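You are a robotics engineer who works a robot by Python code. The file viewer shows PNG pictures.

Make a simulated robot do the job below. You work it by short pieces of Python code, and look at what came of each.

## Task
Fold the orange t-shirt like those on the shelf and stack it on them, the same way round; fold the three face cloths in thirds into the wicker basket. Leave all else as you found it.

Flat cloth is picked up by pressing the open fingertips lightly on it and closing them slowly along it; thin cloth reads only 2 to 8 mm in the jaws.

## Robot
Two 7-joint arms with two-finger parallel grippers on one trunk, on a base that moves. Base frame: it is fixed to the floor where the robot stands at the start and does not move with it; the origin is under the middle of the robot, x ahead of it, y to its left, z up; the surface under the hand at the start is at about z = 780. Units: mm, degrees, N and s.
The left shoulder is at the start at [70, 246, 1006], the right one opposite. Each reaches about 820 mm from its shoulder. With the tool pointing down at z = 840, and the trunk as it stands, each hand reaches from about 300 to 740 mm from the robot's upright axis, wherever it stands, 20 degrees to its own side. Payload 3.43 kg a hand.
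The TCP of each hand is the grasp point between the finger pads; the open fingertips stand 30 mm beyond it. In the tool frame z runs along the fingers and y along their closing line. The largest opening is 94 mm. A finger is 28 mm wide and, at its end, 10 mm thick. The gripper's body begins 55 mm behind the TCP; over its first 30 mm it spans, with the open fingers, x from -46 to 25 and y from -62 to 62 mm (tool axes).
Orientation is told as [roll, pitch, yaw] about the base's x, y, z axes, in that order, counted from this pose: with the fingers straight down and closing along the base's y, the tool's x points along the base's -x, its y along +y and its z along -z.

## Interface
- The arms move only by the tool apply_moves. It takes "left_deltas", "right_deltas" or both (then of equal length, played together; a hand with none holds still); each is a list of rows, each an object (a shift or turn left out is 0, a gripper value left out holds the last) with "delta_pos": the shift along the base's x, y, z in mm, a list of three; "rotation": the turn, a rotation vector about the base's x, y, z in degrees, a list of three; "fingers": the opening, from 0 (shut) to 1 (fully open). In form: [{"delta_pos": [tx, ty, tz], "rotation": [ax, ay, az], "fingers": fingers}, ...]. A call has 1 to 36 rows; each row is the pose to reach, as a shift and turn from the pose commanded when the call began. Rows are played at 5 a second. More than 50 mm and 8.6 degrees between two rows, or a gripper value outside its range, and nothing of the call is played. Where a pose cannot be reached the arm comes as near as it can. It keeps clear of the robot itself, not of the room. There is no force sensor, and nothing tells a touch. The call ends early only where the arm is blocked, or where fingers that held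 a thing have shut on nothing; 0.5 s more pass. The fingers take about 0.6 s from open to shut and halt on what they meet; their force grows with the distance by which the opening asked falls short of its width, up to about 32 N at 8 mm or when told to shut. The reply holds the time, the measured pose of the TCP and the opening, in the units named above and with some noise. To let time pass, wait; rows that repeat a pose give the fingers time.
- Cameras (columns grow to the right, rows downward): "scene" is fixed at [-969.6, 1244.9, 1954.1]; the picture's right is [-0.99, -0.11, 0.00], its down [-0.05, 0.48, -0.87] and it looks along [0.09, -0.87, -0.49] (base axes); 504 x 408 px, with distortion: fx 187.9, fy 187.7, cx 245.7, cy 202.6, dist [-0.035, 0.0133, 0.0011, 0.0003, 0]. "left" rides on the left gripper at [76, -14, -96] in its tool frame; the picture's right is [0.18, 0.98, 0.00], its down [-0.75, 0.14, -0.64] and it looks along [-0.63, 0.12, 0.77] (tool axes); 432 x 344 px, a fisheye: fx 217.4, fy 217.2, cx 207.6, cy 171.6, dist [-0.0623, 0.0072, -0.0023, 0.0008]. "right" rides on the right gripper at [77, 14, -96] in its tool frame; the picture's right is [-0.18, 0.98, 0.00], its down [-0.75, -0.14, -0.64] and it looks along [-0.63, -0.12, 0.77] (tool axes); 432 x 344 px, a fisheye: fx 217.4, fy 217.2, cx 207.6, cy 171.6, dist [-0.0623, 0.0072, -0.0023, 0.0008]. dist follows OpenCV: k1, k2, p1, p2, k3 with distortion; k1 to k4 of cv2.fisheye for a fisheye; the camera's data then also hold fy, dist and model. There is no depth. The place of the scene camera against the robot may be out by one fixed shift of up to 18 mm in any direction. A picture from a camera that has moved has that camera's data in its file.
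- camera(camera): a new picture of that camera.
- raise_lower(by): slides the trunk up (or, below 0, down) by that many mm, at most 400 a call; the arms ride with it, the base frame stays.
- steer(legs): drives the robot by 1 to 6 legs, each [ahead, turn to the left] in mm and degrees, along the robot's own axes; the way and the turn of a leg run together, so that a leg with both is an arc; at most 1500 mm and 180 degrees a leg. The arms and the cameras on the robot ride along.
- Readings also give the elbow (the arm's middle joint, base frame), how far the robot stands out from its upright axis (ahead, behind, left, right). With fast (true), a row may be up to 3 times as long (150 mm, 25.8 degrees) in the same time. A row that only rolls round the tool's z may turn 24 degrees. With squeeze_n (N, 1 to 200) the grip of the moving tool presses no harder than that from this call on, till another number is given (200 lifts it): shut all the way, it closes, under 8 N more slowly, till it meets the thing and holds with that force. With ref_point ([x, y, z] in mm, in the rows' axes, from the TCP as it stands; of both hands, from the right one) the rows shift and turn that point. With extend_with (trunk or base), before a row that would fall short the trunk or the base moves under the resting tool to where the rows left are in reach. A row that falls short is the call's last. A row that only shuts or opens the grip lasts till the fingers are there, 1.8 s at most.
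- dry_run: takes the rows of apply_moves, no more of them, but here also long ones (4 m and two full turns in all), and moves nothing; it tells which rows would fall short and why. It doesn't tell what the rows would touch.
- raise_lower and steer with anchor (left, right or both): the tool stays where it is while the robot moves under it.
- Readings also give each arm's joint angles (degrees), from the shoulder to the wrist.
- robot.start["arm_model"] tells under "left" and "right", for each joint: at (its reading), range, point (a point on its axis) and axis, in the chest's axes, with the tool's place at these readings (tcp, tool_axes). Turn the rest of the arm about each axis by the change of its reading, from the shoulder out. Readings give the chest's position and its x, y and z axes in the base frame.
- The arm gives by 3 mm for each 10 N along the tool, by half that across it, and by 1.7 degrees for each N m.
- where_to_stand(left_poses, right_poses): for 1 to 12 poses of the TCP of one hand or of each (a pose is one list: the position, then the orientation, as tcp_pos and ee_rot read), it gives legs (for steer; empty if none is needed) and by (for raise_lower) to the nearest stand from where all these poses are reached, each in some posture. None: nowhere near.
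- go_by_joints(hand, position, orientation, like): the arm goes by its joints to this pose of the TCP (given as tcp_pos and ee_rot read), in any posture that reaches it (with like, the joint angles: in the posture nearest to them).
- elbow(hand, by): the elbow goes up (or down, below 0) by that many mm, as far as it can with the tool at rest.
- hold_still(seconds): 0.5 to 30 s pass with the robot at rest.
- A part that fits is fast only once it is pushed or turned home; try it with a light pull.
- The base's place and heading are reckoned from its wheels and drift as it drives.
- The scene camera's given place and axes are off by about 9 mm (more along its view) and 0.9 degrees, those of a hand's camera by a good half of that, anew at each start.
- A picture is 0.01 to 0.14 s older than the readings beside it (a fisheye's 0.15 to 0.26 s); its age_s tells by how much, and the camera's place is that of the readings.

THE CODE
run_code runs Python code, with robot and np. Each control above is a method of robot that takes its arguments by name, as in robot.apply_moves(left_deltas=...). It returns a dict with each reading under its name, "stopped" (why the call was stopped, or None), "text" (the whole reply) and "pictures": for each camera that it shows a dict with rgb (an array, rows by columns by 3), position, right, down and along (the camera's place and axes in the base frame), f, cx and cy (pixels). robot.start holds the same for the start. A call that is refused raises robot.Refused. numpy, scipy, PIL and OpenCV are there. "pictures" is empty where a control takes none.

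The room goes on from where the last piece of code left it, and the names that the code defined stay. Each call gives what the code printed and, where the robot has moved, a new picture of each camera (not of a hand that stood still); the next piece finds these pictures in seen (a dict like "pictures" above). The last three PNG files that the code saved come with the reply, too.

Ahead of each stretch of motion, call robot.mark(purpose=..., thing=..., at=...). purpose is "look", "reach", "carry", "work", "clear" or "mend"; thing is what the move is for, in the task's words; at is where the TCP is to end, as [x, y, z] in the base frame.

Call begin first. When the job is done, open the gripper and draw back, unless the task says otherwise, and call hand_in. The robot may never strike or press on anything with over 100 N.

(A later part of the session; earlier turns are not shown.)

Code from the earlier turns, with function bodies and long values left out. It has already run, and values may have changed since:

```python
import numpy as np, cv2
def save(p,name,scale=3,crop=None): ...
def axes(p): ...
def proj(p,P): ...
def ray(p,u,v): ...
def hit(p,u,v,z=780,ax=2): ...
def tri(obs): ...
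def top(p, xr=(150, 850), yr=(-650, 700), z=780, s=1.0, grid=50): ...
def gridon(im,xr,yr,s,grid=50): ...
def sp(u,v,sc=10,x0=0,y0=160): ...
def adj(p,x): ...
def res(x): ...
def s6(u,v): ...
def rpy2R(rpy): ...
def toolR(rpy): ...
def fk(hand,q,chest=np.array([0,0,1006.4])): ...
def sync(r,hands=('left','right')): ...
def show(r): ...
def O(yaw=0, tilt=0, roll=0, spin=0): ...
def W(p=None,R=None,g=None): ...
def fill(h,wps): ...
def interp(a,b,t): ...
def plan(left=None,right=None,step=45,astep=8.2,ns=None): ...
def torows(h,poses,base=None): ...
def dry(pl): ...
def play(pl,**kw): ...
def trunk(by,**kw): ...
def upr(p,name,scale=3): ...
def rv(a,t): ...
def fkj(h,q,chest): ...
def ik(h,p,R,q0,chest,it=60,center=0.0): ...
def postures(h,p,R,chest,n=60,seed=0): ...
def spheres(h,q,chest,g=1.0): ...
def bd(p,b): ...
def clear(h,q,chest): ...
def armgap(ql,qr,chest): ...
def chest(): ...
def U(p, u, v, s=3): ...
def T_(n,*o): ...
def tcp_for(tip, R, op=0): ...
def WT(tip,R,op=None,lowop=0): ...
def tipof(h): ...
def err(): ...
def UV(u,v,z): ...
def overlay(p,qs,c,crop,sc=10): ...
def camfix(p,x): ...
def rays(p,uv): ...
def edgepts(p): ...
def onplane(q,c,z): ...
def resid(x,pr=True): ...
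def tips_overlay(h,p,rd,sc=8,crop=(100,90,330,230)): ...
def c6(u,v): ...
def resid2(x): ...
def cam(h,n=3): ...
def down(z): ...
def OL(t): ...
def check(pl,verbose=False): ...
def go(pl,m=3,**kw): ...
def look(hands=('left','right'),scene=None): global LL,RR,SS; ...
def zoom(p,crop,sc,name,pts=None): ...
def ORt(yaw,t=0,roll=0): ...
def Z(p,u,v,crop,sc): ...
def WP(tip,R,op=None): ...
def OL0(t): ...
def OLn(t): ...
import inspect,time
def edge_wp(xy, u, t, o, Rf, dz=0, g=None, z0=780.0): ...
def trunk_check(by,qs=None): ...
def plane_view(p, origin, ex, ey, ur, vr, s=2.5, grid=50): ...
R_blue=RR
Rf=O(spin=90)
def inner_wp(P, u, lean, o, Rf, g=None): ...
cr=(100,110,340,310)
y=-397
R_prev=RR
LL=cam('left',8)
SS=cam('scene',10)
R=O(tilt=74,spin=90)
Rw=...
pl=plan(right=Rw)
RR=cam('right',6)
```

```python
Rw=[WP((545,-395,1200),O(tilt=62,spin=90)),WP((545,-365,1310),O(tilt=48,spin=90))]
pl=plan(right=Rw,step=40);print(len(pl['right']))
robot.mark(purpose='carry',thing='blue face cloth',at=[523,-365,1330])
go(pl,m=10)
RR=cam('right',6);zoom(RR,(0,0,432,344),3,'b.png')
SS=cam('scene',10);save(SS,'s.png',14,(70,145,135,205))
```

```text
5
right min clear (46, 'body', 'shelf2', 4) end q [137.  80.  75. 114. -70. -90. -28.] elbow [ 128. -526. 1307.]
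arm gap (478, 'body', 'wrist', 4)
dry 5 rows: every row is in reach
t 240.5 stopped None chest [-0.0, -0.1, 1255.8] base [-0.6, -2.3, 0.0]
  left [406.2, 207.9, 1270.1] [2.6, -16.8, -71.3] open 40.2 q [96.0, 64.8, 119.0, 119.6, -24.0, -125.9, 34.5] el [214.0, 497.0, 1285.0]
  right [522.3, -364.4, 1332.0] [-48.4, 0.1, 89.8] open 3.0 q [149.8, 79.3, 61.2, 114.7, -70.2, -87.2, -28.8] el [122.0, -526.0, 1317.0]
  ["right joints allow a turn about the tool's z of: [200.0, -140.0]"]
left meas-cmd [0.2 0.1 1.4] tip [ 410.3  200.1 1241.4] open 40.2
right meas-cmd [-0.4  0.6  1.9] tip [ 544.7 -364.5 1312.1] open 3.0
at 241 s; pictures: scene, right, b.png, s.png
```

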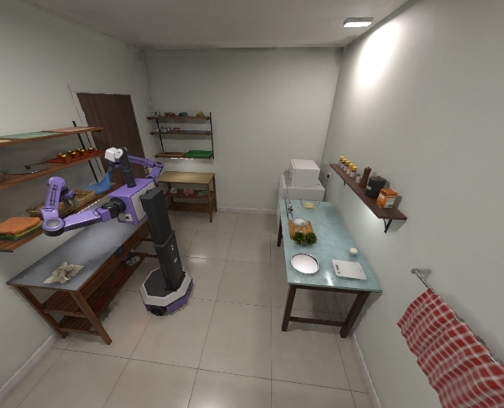

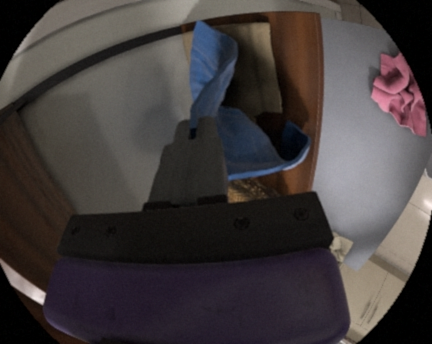

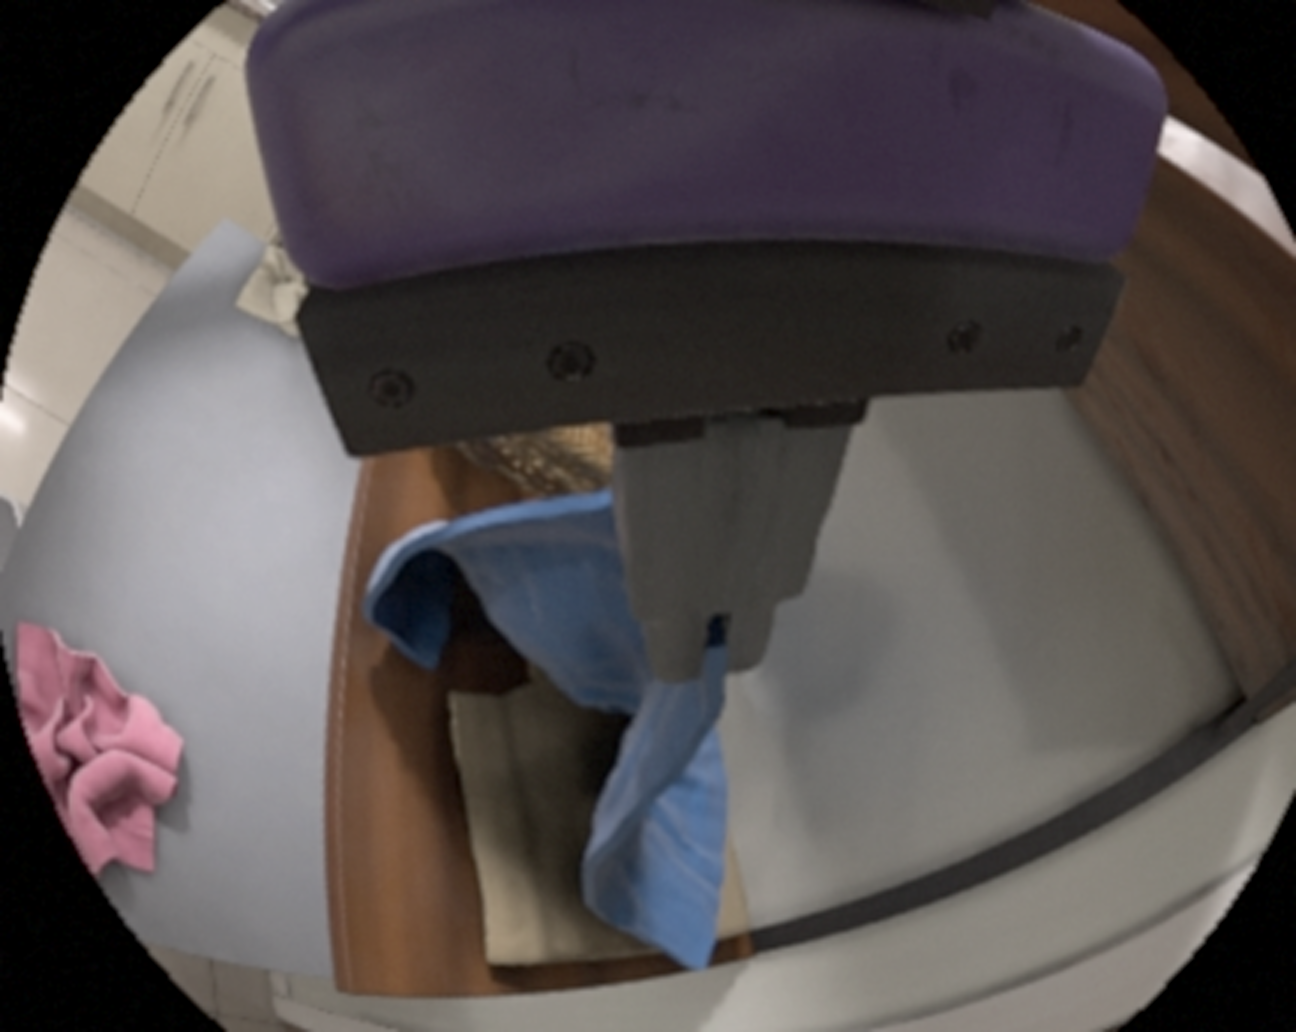

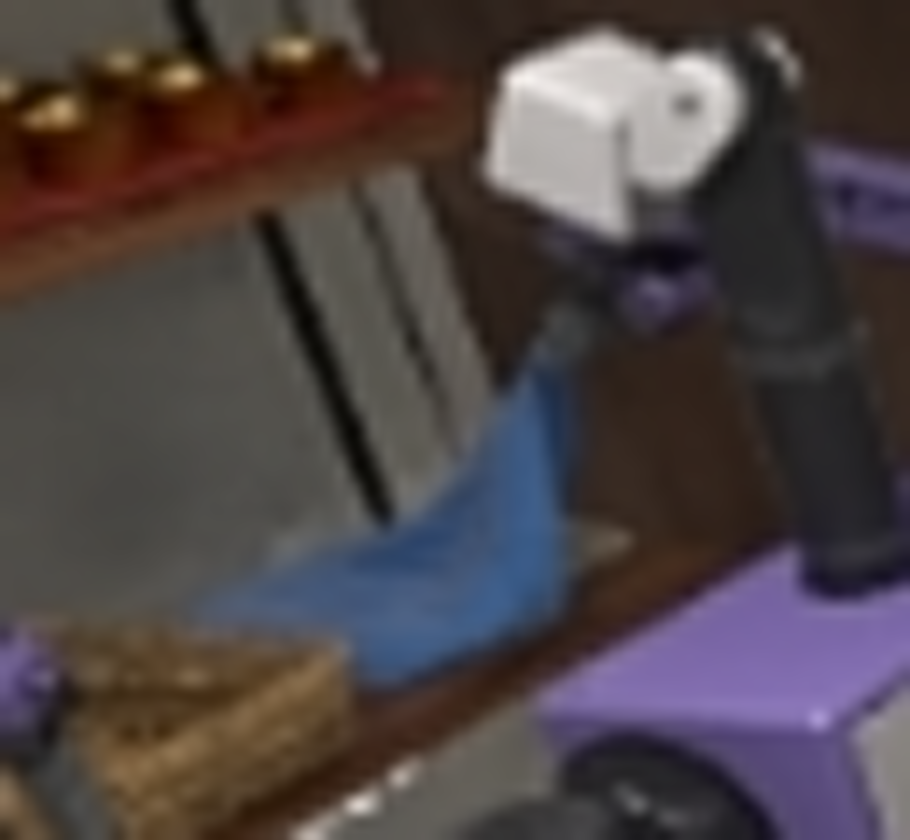

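```python
Rw=[WP((505,-330,1400),O(tilt=42,spin=90)),WP((410,-290,1400),O(tilt=25,spin=90)),WP((370,-210,1370),O(tilt=14,spin=90)),WP((365,-130,1345),O(tilt=10,spin=90))]
pl=plan(right=Rw,step=42);print(len(pl['right']))
robot.mark(purpose='carry',thing='blue face cloth',at=[360,-130,1375])
go(pl,m=10)
look(('left','right'),scene=(40,130,170,260))
```

```text
11
right min clear (28, 'body', 'shelf2', 0) end q [ 147.   42.   82.  108.   -4. -127.   23.] elbow [ 199. -420. 1450.]
arm gap (260, 'body', 'body', 10)
dry 11 rows: every row is in reach
t 243.9 stopped None chest [-0.2, -0.4, 1254.8] base [-0.6, -2.3, 0.0]
  left [406.0, 207.7, 1270.3] [2.7, -16.8, -71.3] open 40.2 q [96.2, 64.7, 119.0, 119.5, -23.9, -126.1, 34.6] el [215.0, 497.0, 1285.0]
  right [359.0, -130.1, 1376.3] [-10.3, 0.1, 89.9] open 2.7 q [153.4, 41.4, 75.4, 107.8, -3.6, -123.3, 17.7] el [183.0, -416.0, 1463.0]
  ["right joints allow a turn about the tool's z of: [170.0, -230.0]"]
left meas-cmd [ 0.  -0.1  1.6] tip [ 410.1  199.9 1241.6] open 40.2
right meas-cmd [-0.8 -0.1  1.8] tip [ 364.4 -130.2 1346.8] open 2.7
at 249 s; pictures: scene, right, h.png, s.png
```

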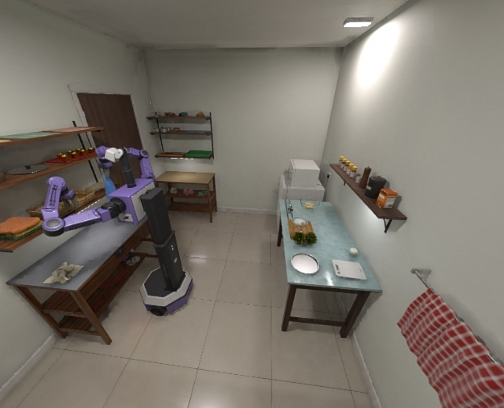

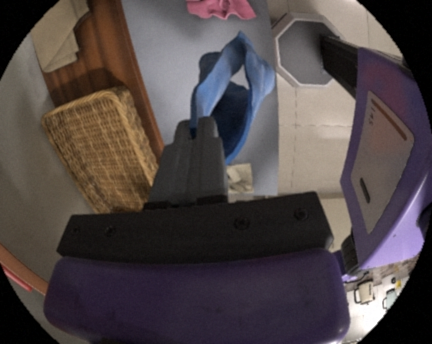

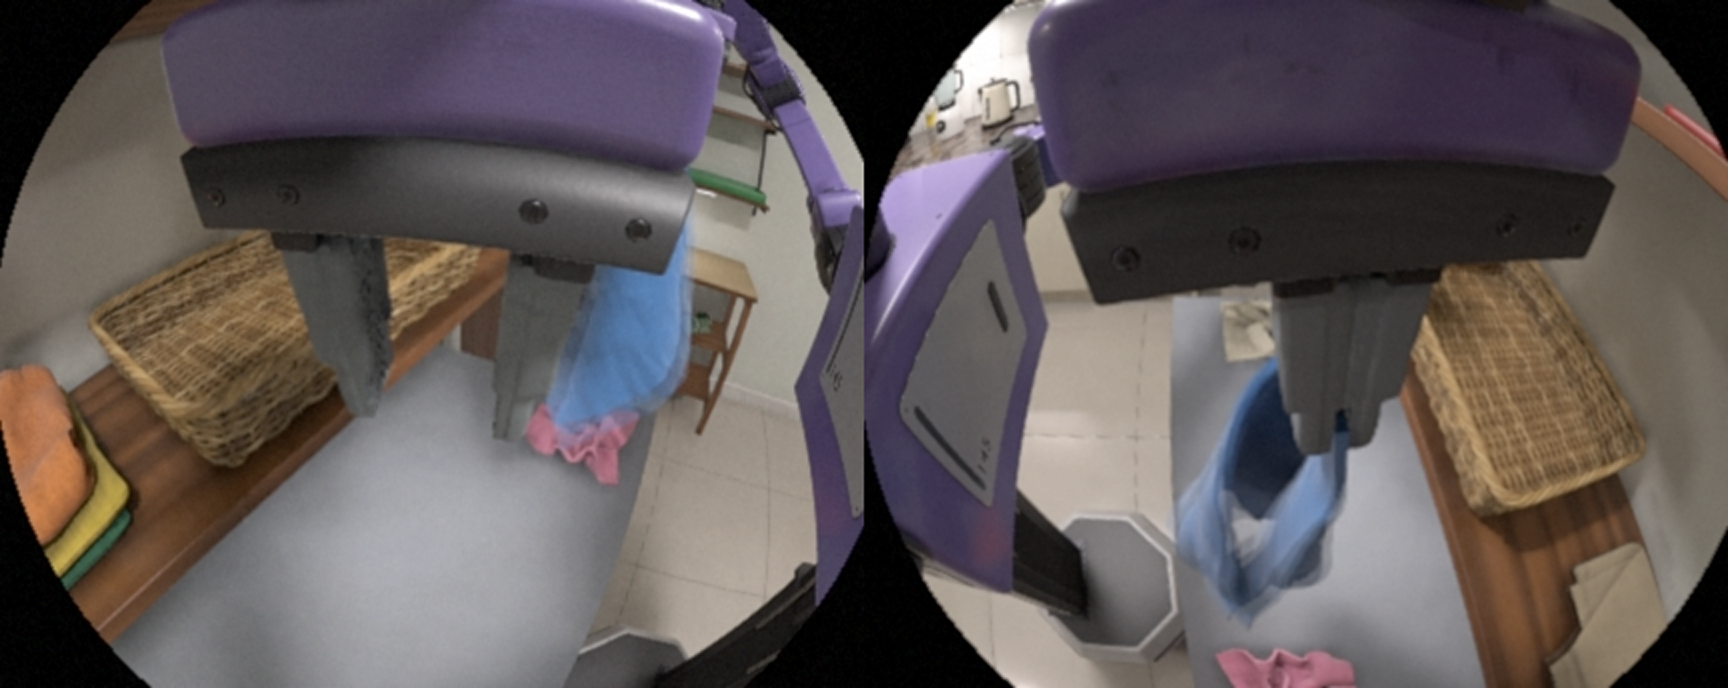

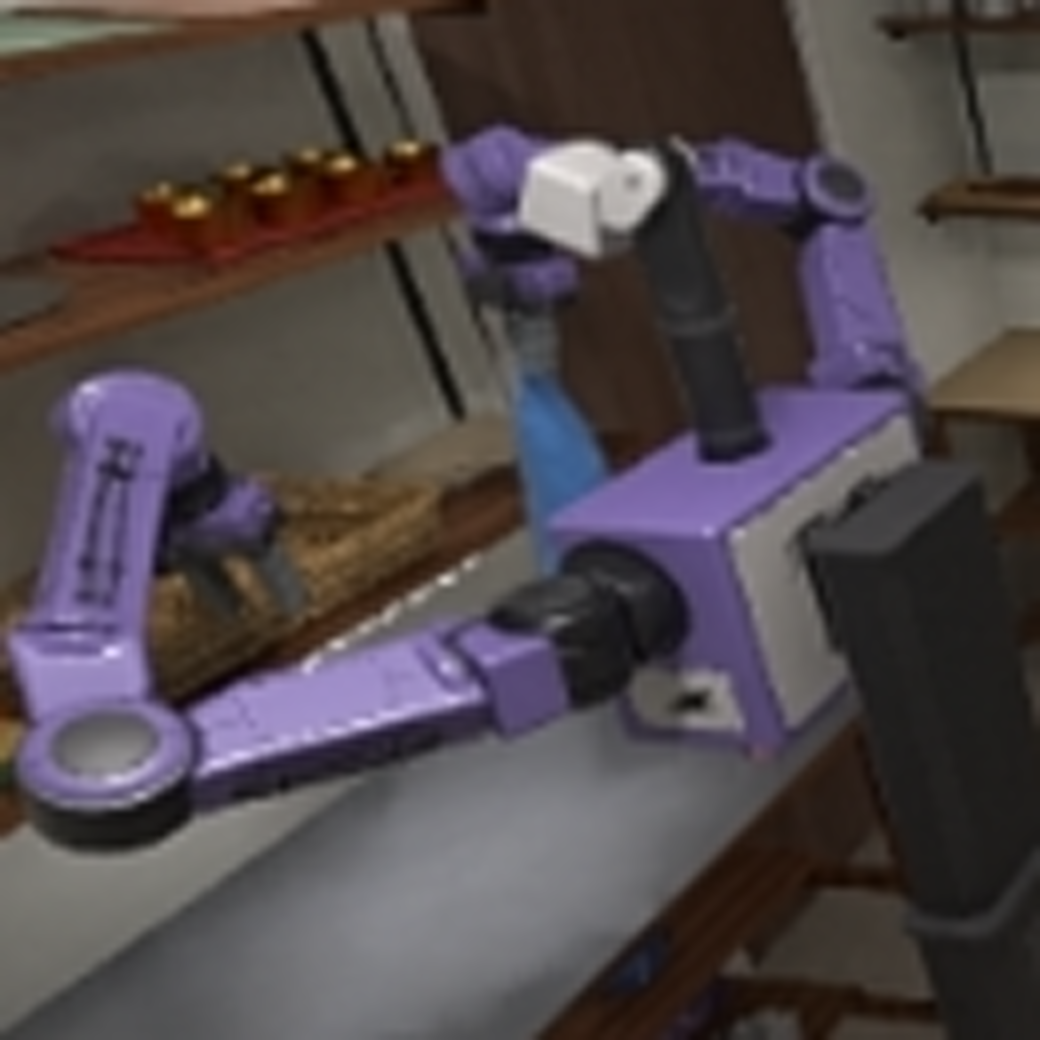

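```python
time.sleep(3)
LL=cam('left',2);RR=cam('right',2)
zoom(RR,(130,150,280,330),6,'b.png');zoom(LL,(250,80,400,260),6,'a.png')
print(LL['position'],RR['position'])
save(top(RR,(520,830),(-480,-150),z=1150,s=2.5,grid=50),'t.png',1)
```

```text
[ 350.60388269  303.7672774  1342.06182337] [ 320.75567228 -201.63024459 1467.62447858]
at 253 s; pictures: b.png, a.png, t.png
```

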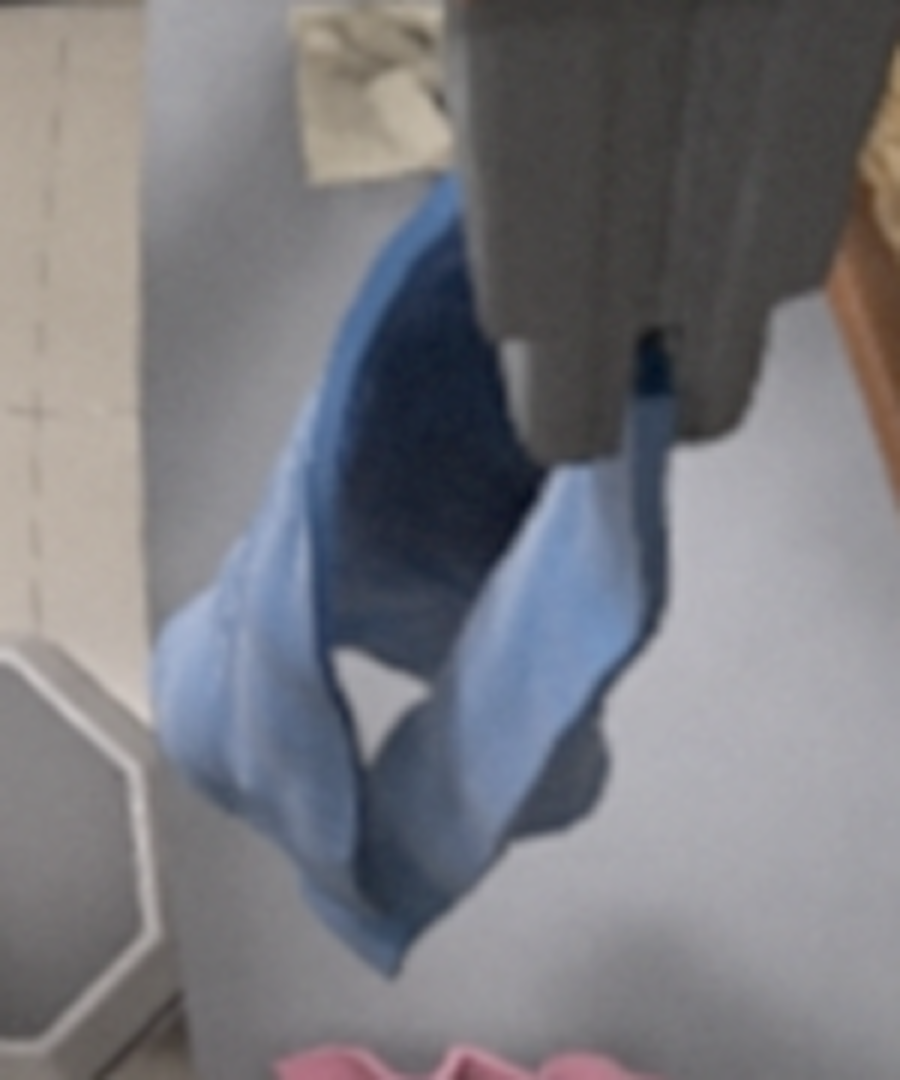

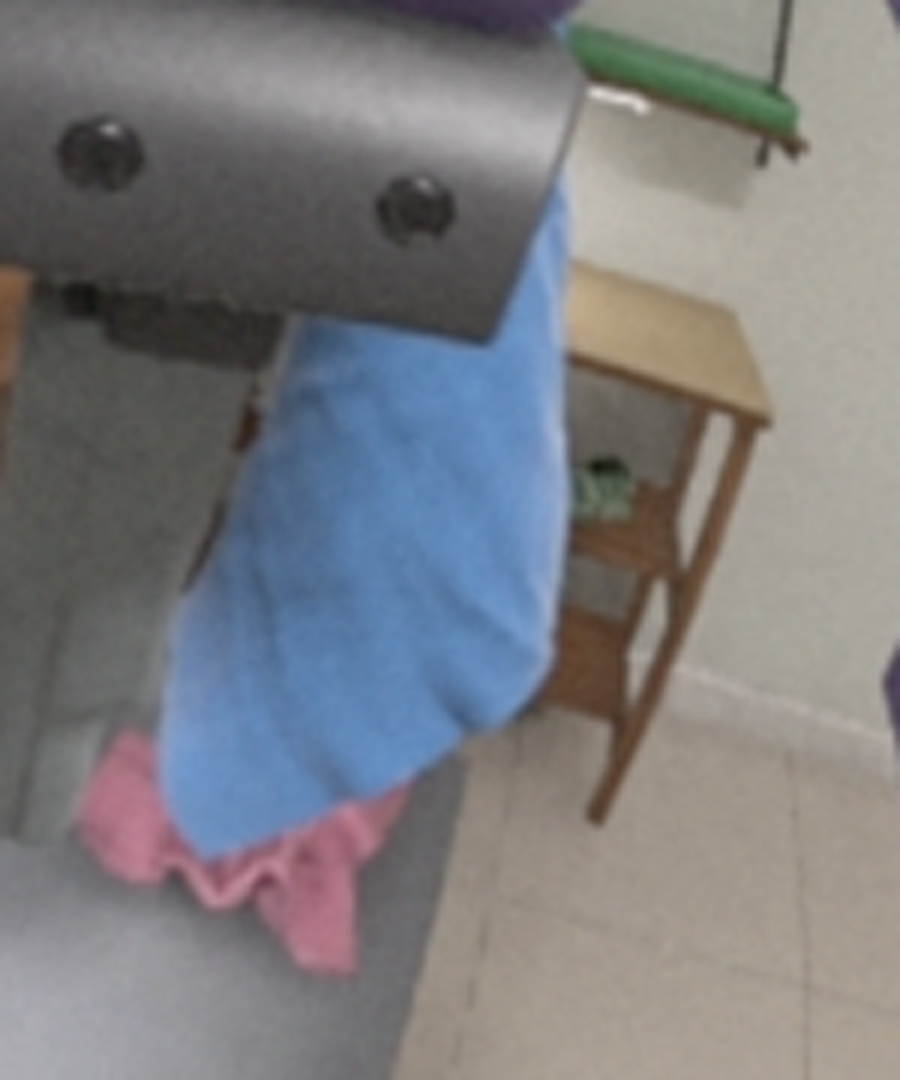

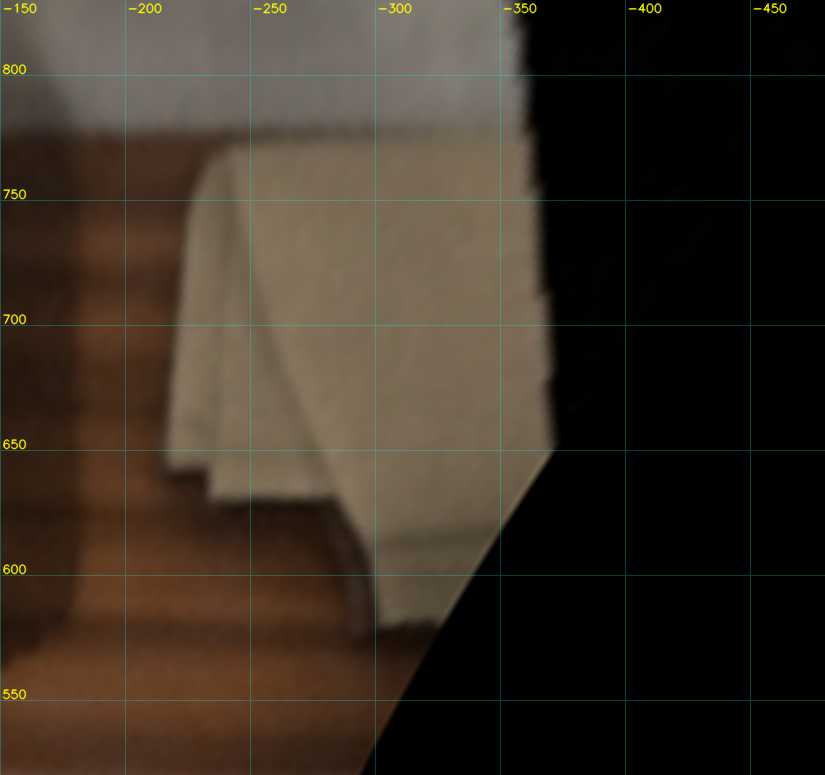

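```python
ca=(250,80,400,260);cb=(130,150,280,330)
for yy in(-160,-130,-100): print('tail',hit(*Z(LL,207,860,ca,6),yy,1).round(),'side',hit(*Z(LL,550,670,ca,6),yy,1).round())
for z in(1120,1080,1040): print('corner',hit(*Z(RR,395,980,cb,6),z).round(),'near side',hit(*Z(RR,160,690,cb,6),z).round(),'far',hit(*Z(RR,605,760,cb,6),z).round())
for z in (1000,960): print(hit(*Z(RR,335,648,cb,6),z).round(),hit(*Z(RR,520,835,cb,6),z).round(),hit(*Z(RR,430,690,cb,6),z).round())
print(trunk_check(-150))
```

```text
tail [ 404. -160.  886.] side [ 279. -160. 1050.]
tail [ 400. -130.  915.] side [ 284. -130. 1069.]
tail [ 397. -100.  945.] side [ 288. -100. 1088.]
corner [ 349. -185. 1120.] near side [ 297.  -98. 1120.] far [ 416. -129. 1120.]
corner [ 352. -184. 1080.] near side [ 294.  -87. 1080.] far [ 427. -121. 1080.]
corner [ 355. -182. 1040.] near side [ 291.  -75. 1040.] far [ 437. -112. 1040.]
[ 355.  -48. 1000.] [ 412. -129. 1000.] [ 388.  -68. 1000.]
[358. -35. 960.] [ 419. -123.  960.] [394. -57. 960.]
left (76, 'body', 'basket', -150)
right (123, 'body', 'shelf2', 0)
76
at 253 s; pictures: none, as the robot has not moved
```

```python
Rw=[WP((335,10,1345),O(tilt=5,roll=8,spin=32)),WP((298,140,1345),O(tilt=0,roll=16,spin=-25))]
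Lw=[WP((405,290,1230),O(tilt=8,roll=-13,spin=-75),40),WP((410,370,1215),O(tilt=8,roll=-12,spin=-80),40)]
pl=plan(left=Lw,right=Rw,step=30,astep=7);print(len(pl['right']),check(pl));dry(pl)
```

```text
left min clear (94, 'wrist', 'shelf2', 0) end q [ 123.   88.   86.  113.  -23. -129.   -3.] elbow [ 105.  534. 1276.]
right min clear (119, 'body', 'shelf2', 1) end q [150.   5.  82.  86.   1. -94. 132.] elbow [ 217. -243. 1506.]
arm gap (185, 'wrist', 'body', 17)
18 94
dry 18 rows: every row is in reach
at 253 s; pictures: scene
```

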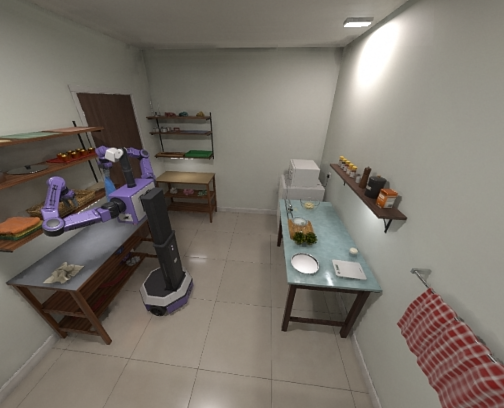

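```python
Rw=[WP((338,10,1335),O(tilt=5,roll=8,spin=32)),WP((300,138,1325),O(tilt=0,roll=16,spin=-25))]
pl=plan(left=Lw,right=Rw,step=30,astep=7)
robot.mark(purpose='carry',thing='blue face cloth',at=[300,130,1175])
go(pl,m=10)
c=trunk_check(-178)
if c>20: trunk(-178)
look(('left','right'),scene=(40,170,170,290))
```

```text
left min clear (94, 'wrist', 'shelf2', 0) end q [ 123.   88.   86.  113.  -23. -129.   -3.] elbow [ 105.  534. 1276.]
right min clear (119, 'body', 'shelf2', 1) end q [149.   6.  82.  89.  -2. -90. 131.] elbow [ 223. -248. 1502.]
arm gap (186, 'body', 'body', 17)
dry 18 rows: every row is in reach
t 256.8 stopped None chest [0.4, 0.0, 1254.9] base [-0.6, -2.3, 0.0]
  left [406.0, 376.5, 1245.2] [6.0, -13.2, -81.5] open 40.2 q [89.2, 87.4, 120.9, 113.5, -22.2, -131.6, -1.1] el [109.0, 534.0, 1270.0]
  right [300.2, 130.0, 1355.6] [14.4, 6.9, -24.0] open 2.7 q [155.1, 4.7, 75.7, 88.7, 5.2, -88.2, 124.6] el [199.0, -241.0, 1516.0]
  ["left joints allow a turn about the tool's z of: [170.0, -170.0]", "right joints allow a turn about the tool's z of: [60.0, -360.0]"]
left meas-cmd [0.1 0.3 1.1] tip [ 410.1  370.2 1216.2] open 40.2
right meas-cmd [0.2 0.3 1.8] tip [ 300.   138.2 1326.8] open 2.7
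left (71, 'body', 'shelf1', -178)
right (167, 'body', 'shelf2', 0)
t 260.0 stopped None chest [-0.0, 0.1, 1077.4] base [-0.6, -2.3, 0.0]
  left [405.9, 376.7, 1067.9] [6.0, -13.3, -81.5] open 40.2 q [83.1, 87.2, 127.1, 113.4, -22.1, -132.1, -0.7] el [110.0, 534.0, 1091.0]
  right [299.5, 130.0, 1177.6] [14.4, 6.8, -23.9] open 2.7 q [155.2, 4.7, 75.6, 88.9, 5.2, -88.0, 124.4] el [199.0, -242.0, 1338.0]
at 262 s; pictures: scene, right, left, h.png, s.png
```

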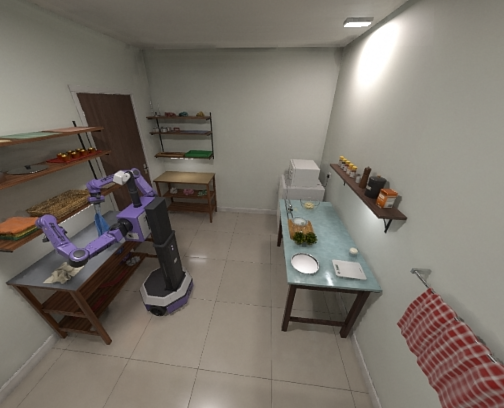

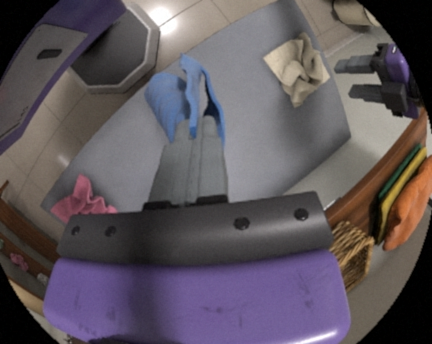

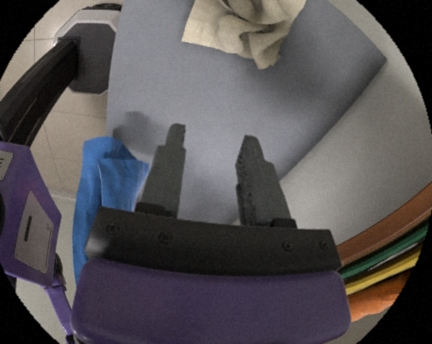

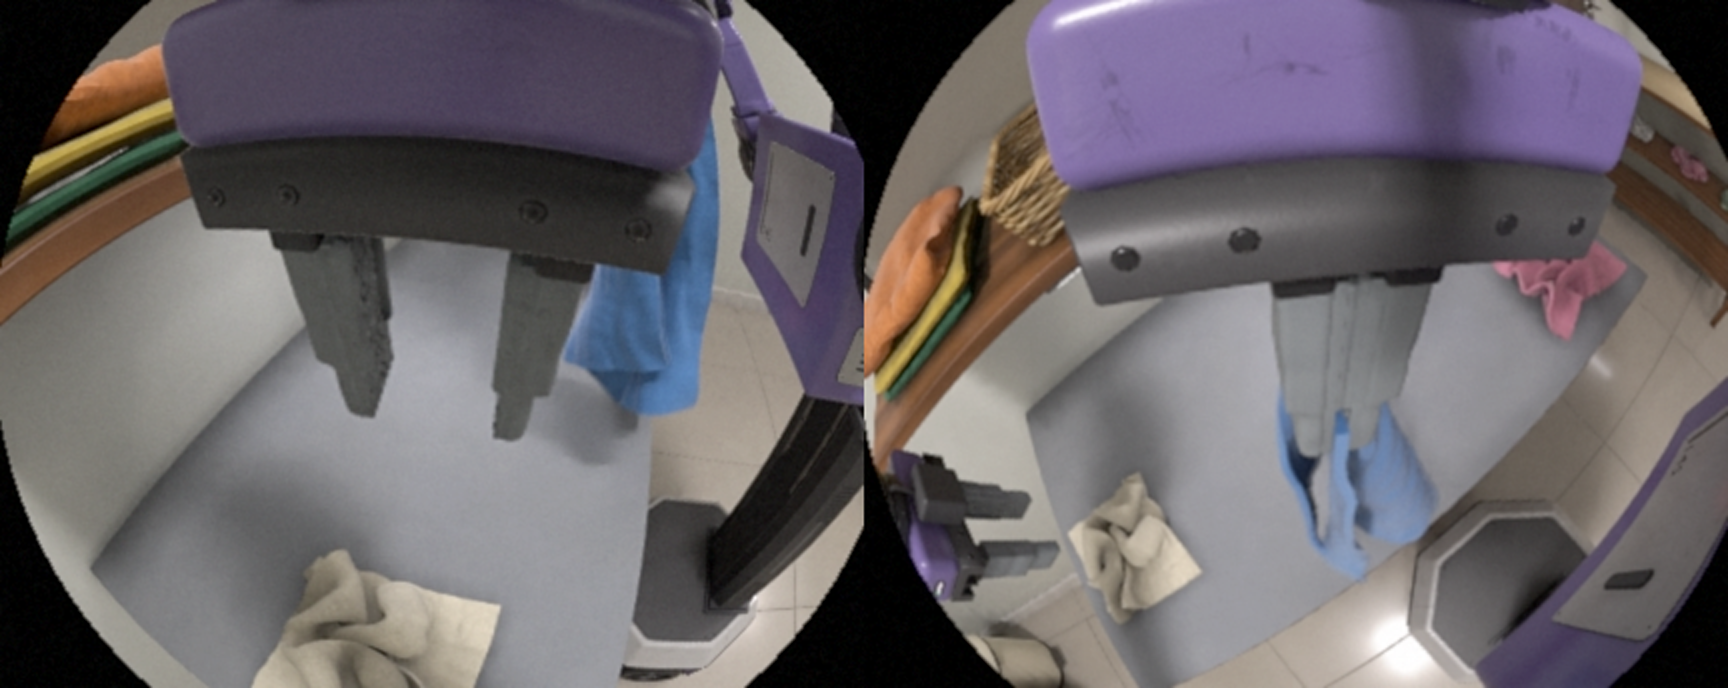

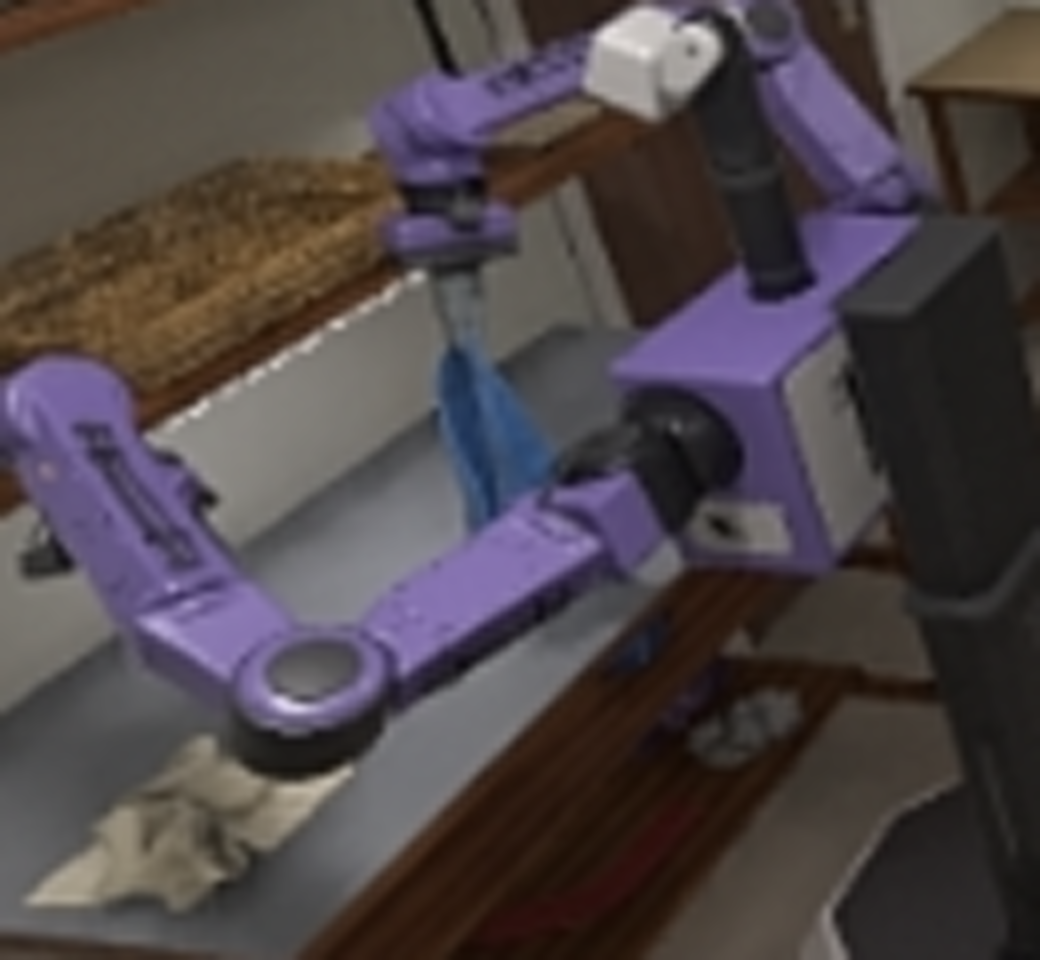

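```python
Rw=[WP((308,130,1130),O(tilt=0,roll=16,spin=-25)),WP((445,-7,945),O(tilt=2,roll=20,spin=0))]
pl=plan(right=Rw,step=30,astep=7)
robot.mark(purpose='work',thing='blue face cloth',at=[570,-150,815])
go(pl,m=10)
look(('left','right'),scene=(40,190,150,290))
save(top(RR,(230,680),(-250,250),z=783,s=2,grid=50),'t.png',1)
```

```text
right min clear (40, 'wrist', 'shelf1', 9) end q [122.  33.  68. 110. -40. -70.  86.] elbow [ 294. -381. 1204.]
arm gap (185, 'body', 'body', 0)
dry 10 rows: every row is in reach
t 265.0 stopped None chest [-0.1, 0.4, 1077.3] base [-0.6, -2.3, 0.0]
  left [405.8, 377.1, 1067.2] [6.0, -13.3, -81.4] open 40.2 q [83.1, 87.2, 127.1, 113.4, -22.2, -131.9, -0.8] el [109.0, 534.0, 1091.0]
  right [444.2, -16.6, 972.8] [19.8, -2.1, -0.5] open 2.7 q [130.2, 29.5, 59.3, 109.7, -34.5, -63.0, 79.6] el [282.0, -366.0, 1237.0]
  ["right joints allow a turn about the tool's z of: [160.0, -310.0]"]
left meas-cmd [-0.1  0.4 -0.7] tip [ 409.9  370.8 1038.2] open 40.2
right meas-cmd [ 0.2  0.7 -0.4] tip [445.3  -6.4 944.6] open 2.7
at 266 s; pictures: scene, right, h.png, s.png, t.png
```

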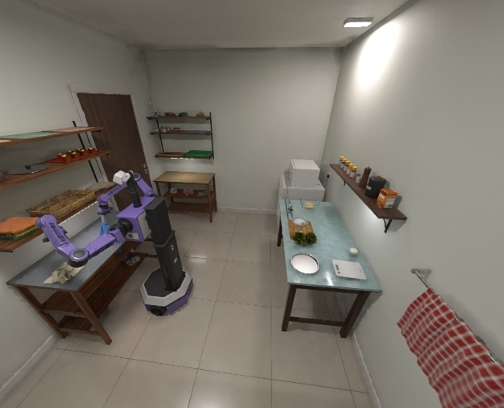

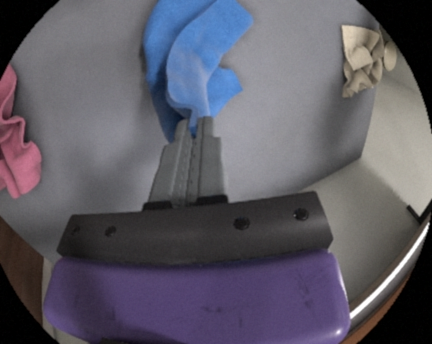

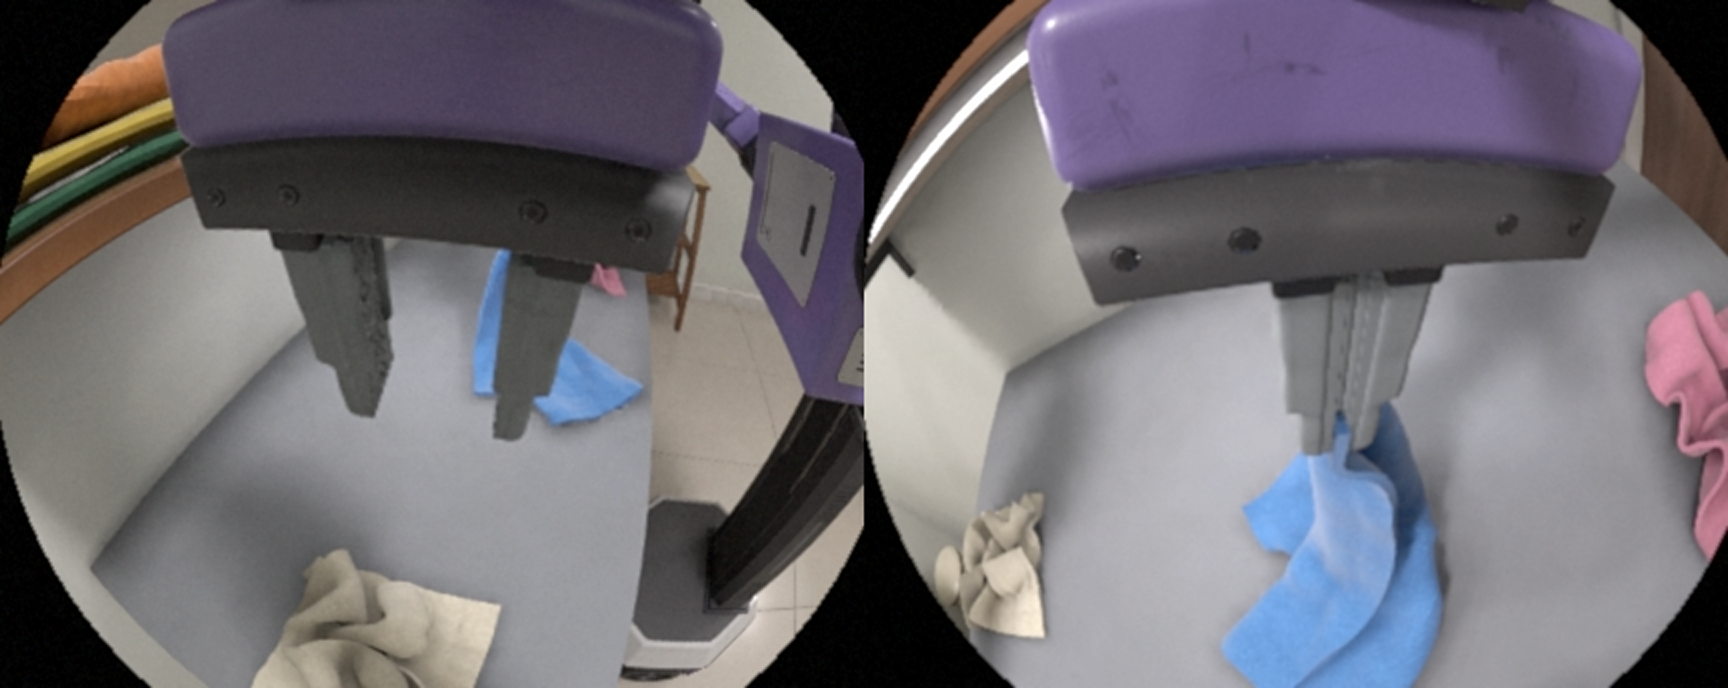

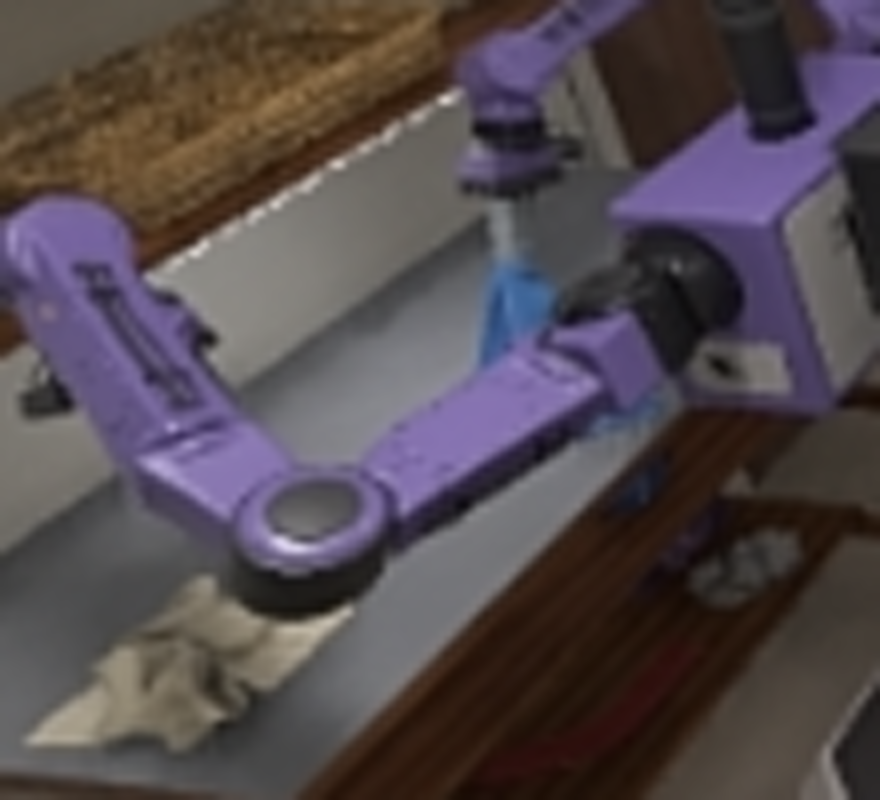

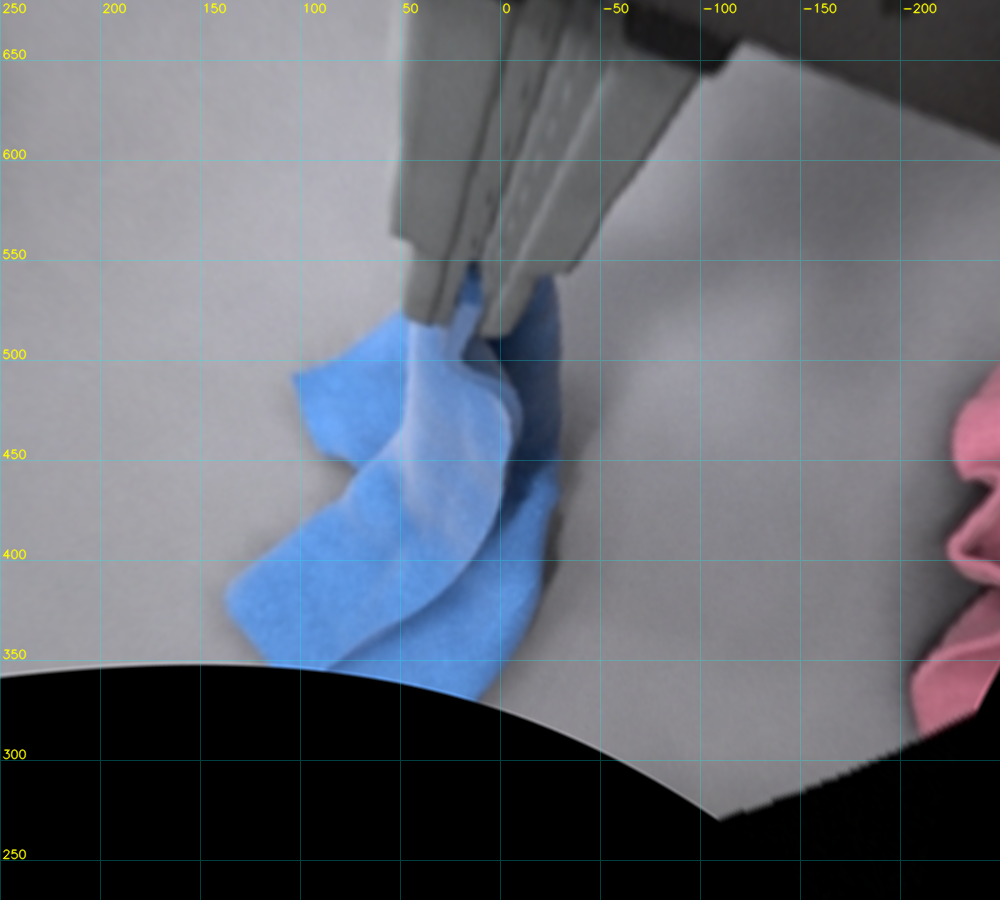

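```python
Rw=[WP((460,-45,925),O(tilt=4,roll=14,spin=40)),WP((468,-80,900),O(tilt=6,roll=8,spin=75))]
Lw=[WP((440,240,930),O(tilt=8,roll=-8,spin=-68),40),WP((478,105,835),O(tilt=8,roll=-3,spin=-60),38)]
pl=plan(left=Lw,right=Rw,step=45,astep=8);print(len(pl['left']))
robot.mark(purpose='reach',thing='blue face cloth',at=[485,85,811])
go(pl,m=10)
look(('left','right'))
save(np.hstack([top(LL,(230,620),(-150,220),z=783,s=2.2,grid=50),top(RR,(230,620),(-150,220),z=783,s=2.2,grid=50)]),'t.png',1)
```

```text
11
left min clear (40, 'wrist', 'shelf1', 9) end q [ 95.  42.  80. 112. -68. -92.  38.] elbow [ 305.  418. 1094.]
right min clear (28, 'wrist', 'shelf1', 7) end q [115.  39.  69. 112. -52. -82.  17.] elbow [ 294. -405. 1172.]
arm gap (81, 'body', 'body', 10)
dry 11 rows: every row is in reach
t 268.5 stopped None chest [-0.1, 0.4, 1077.5] base [-0.6, -2.3, 0.0]
  left [473.4, 106.9, 864.1] [5.5, -6.5, -60.4] open 37.3 q [75.2, 41.6, 101.8, 112.1, -70.6, -109.7, 43.8] el [300.0, 417.0, 1023.0]
  right [465.3, -84.1, 929.3] [-3.7, -9.3, 75.5] open 2.7 q [117.7, 37.9, 66.5, 111.7, -51.5, -79.8, 15.5] el [292.0, -403.0, 1181.0]
  ["left joints allow a turn about the tool's z of: [230.0, -130.0]", "right joints allow a turn about the tool's z of: [230.0, -230.0]"]
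left meas-cmd [-0.4  0.3 -0.6] tip [477.6 105.4 834.4] open 37.3
right meas-cmd [ 0.4  0.1 -0.2] tip [468.4 -79.9 899.8] open 2.7
at 268 s; pictures: scene, right, left, h.png, t.png
```

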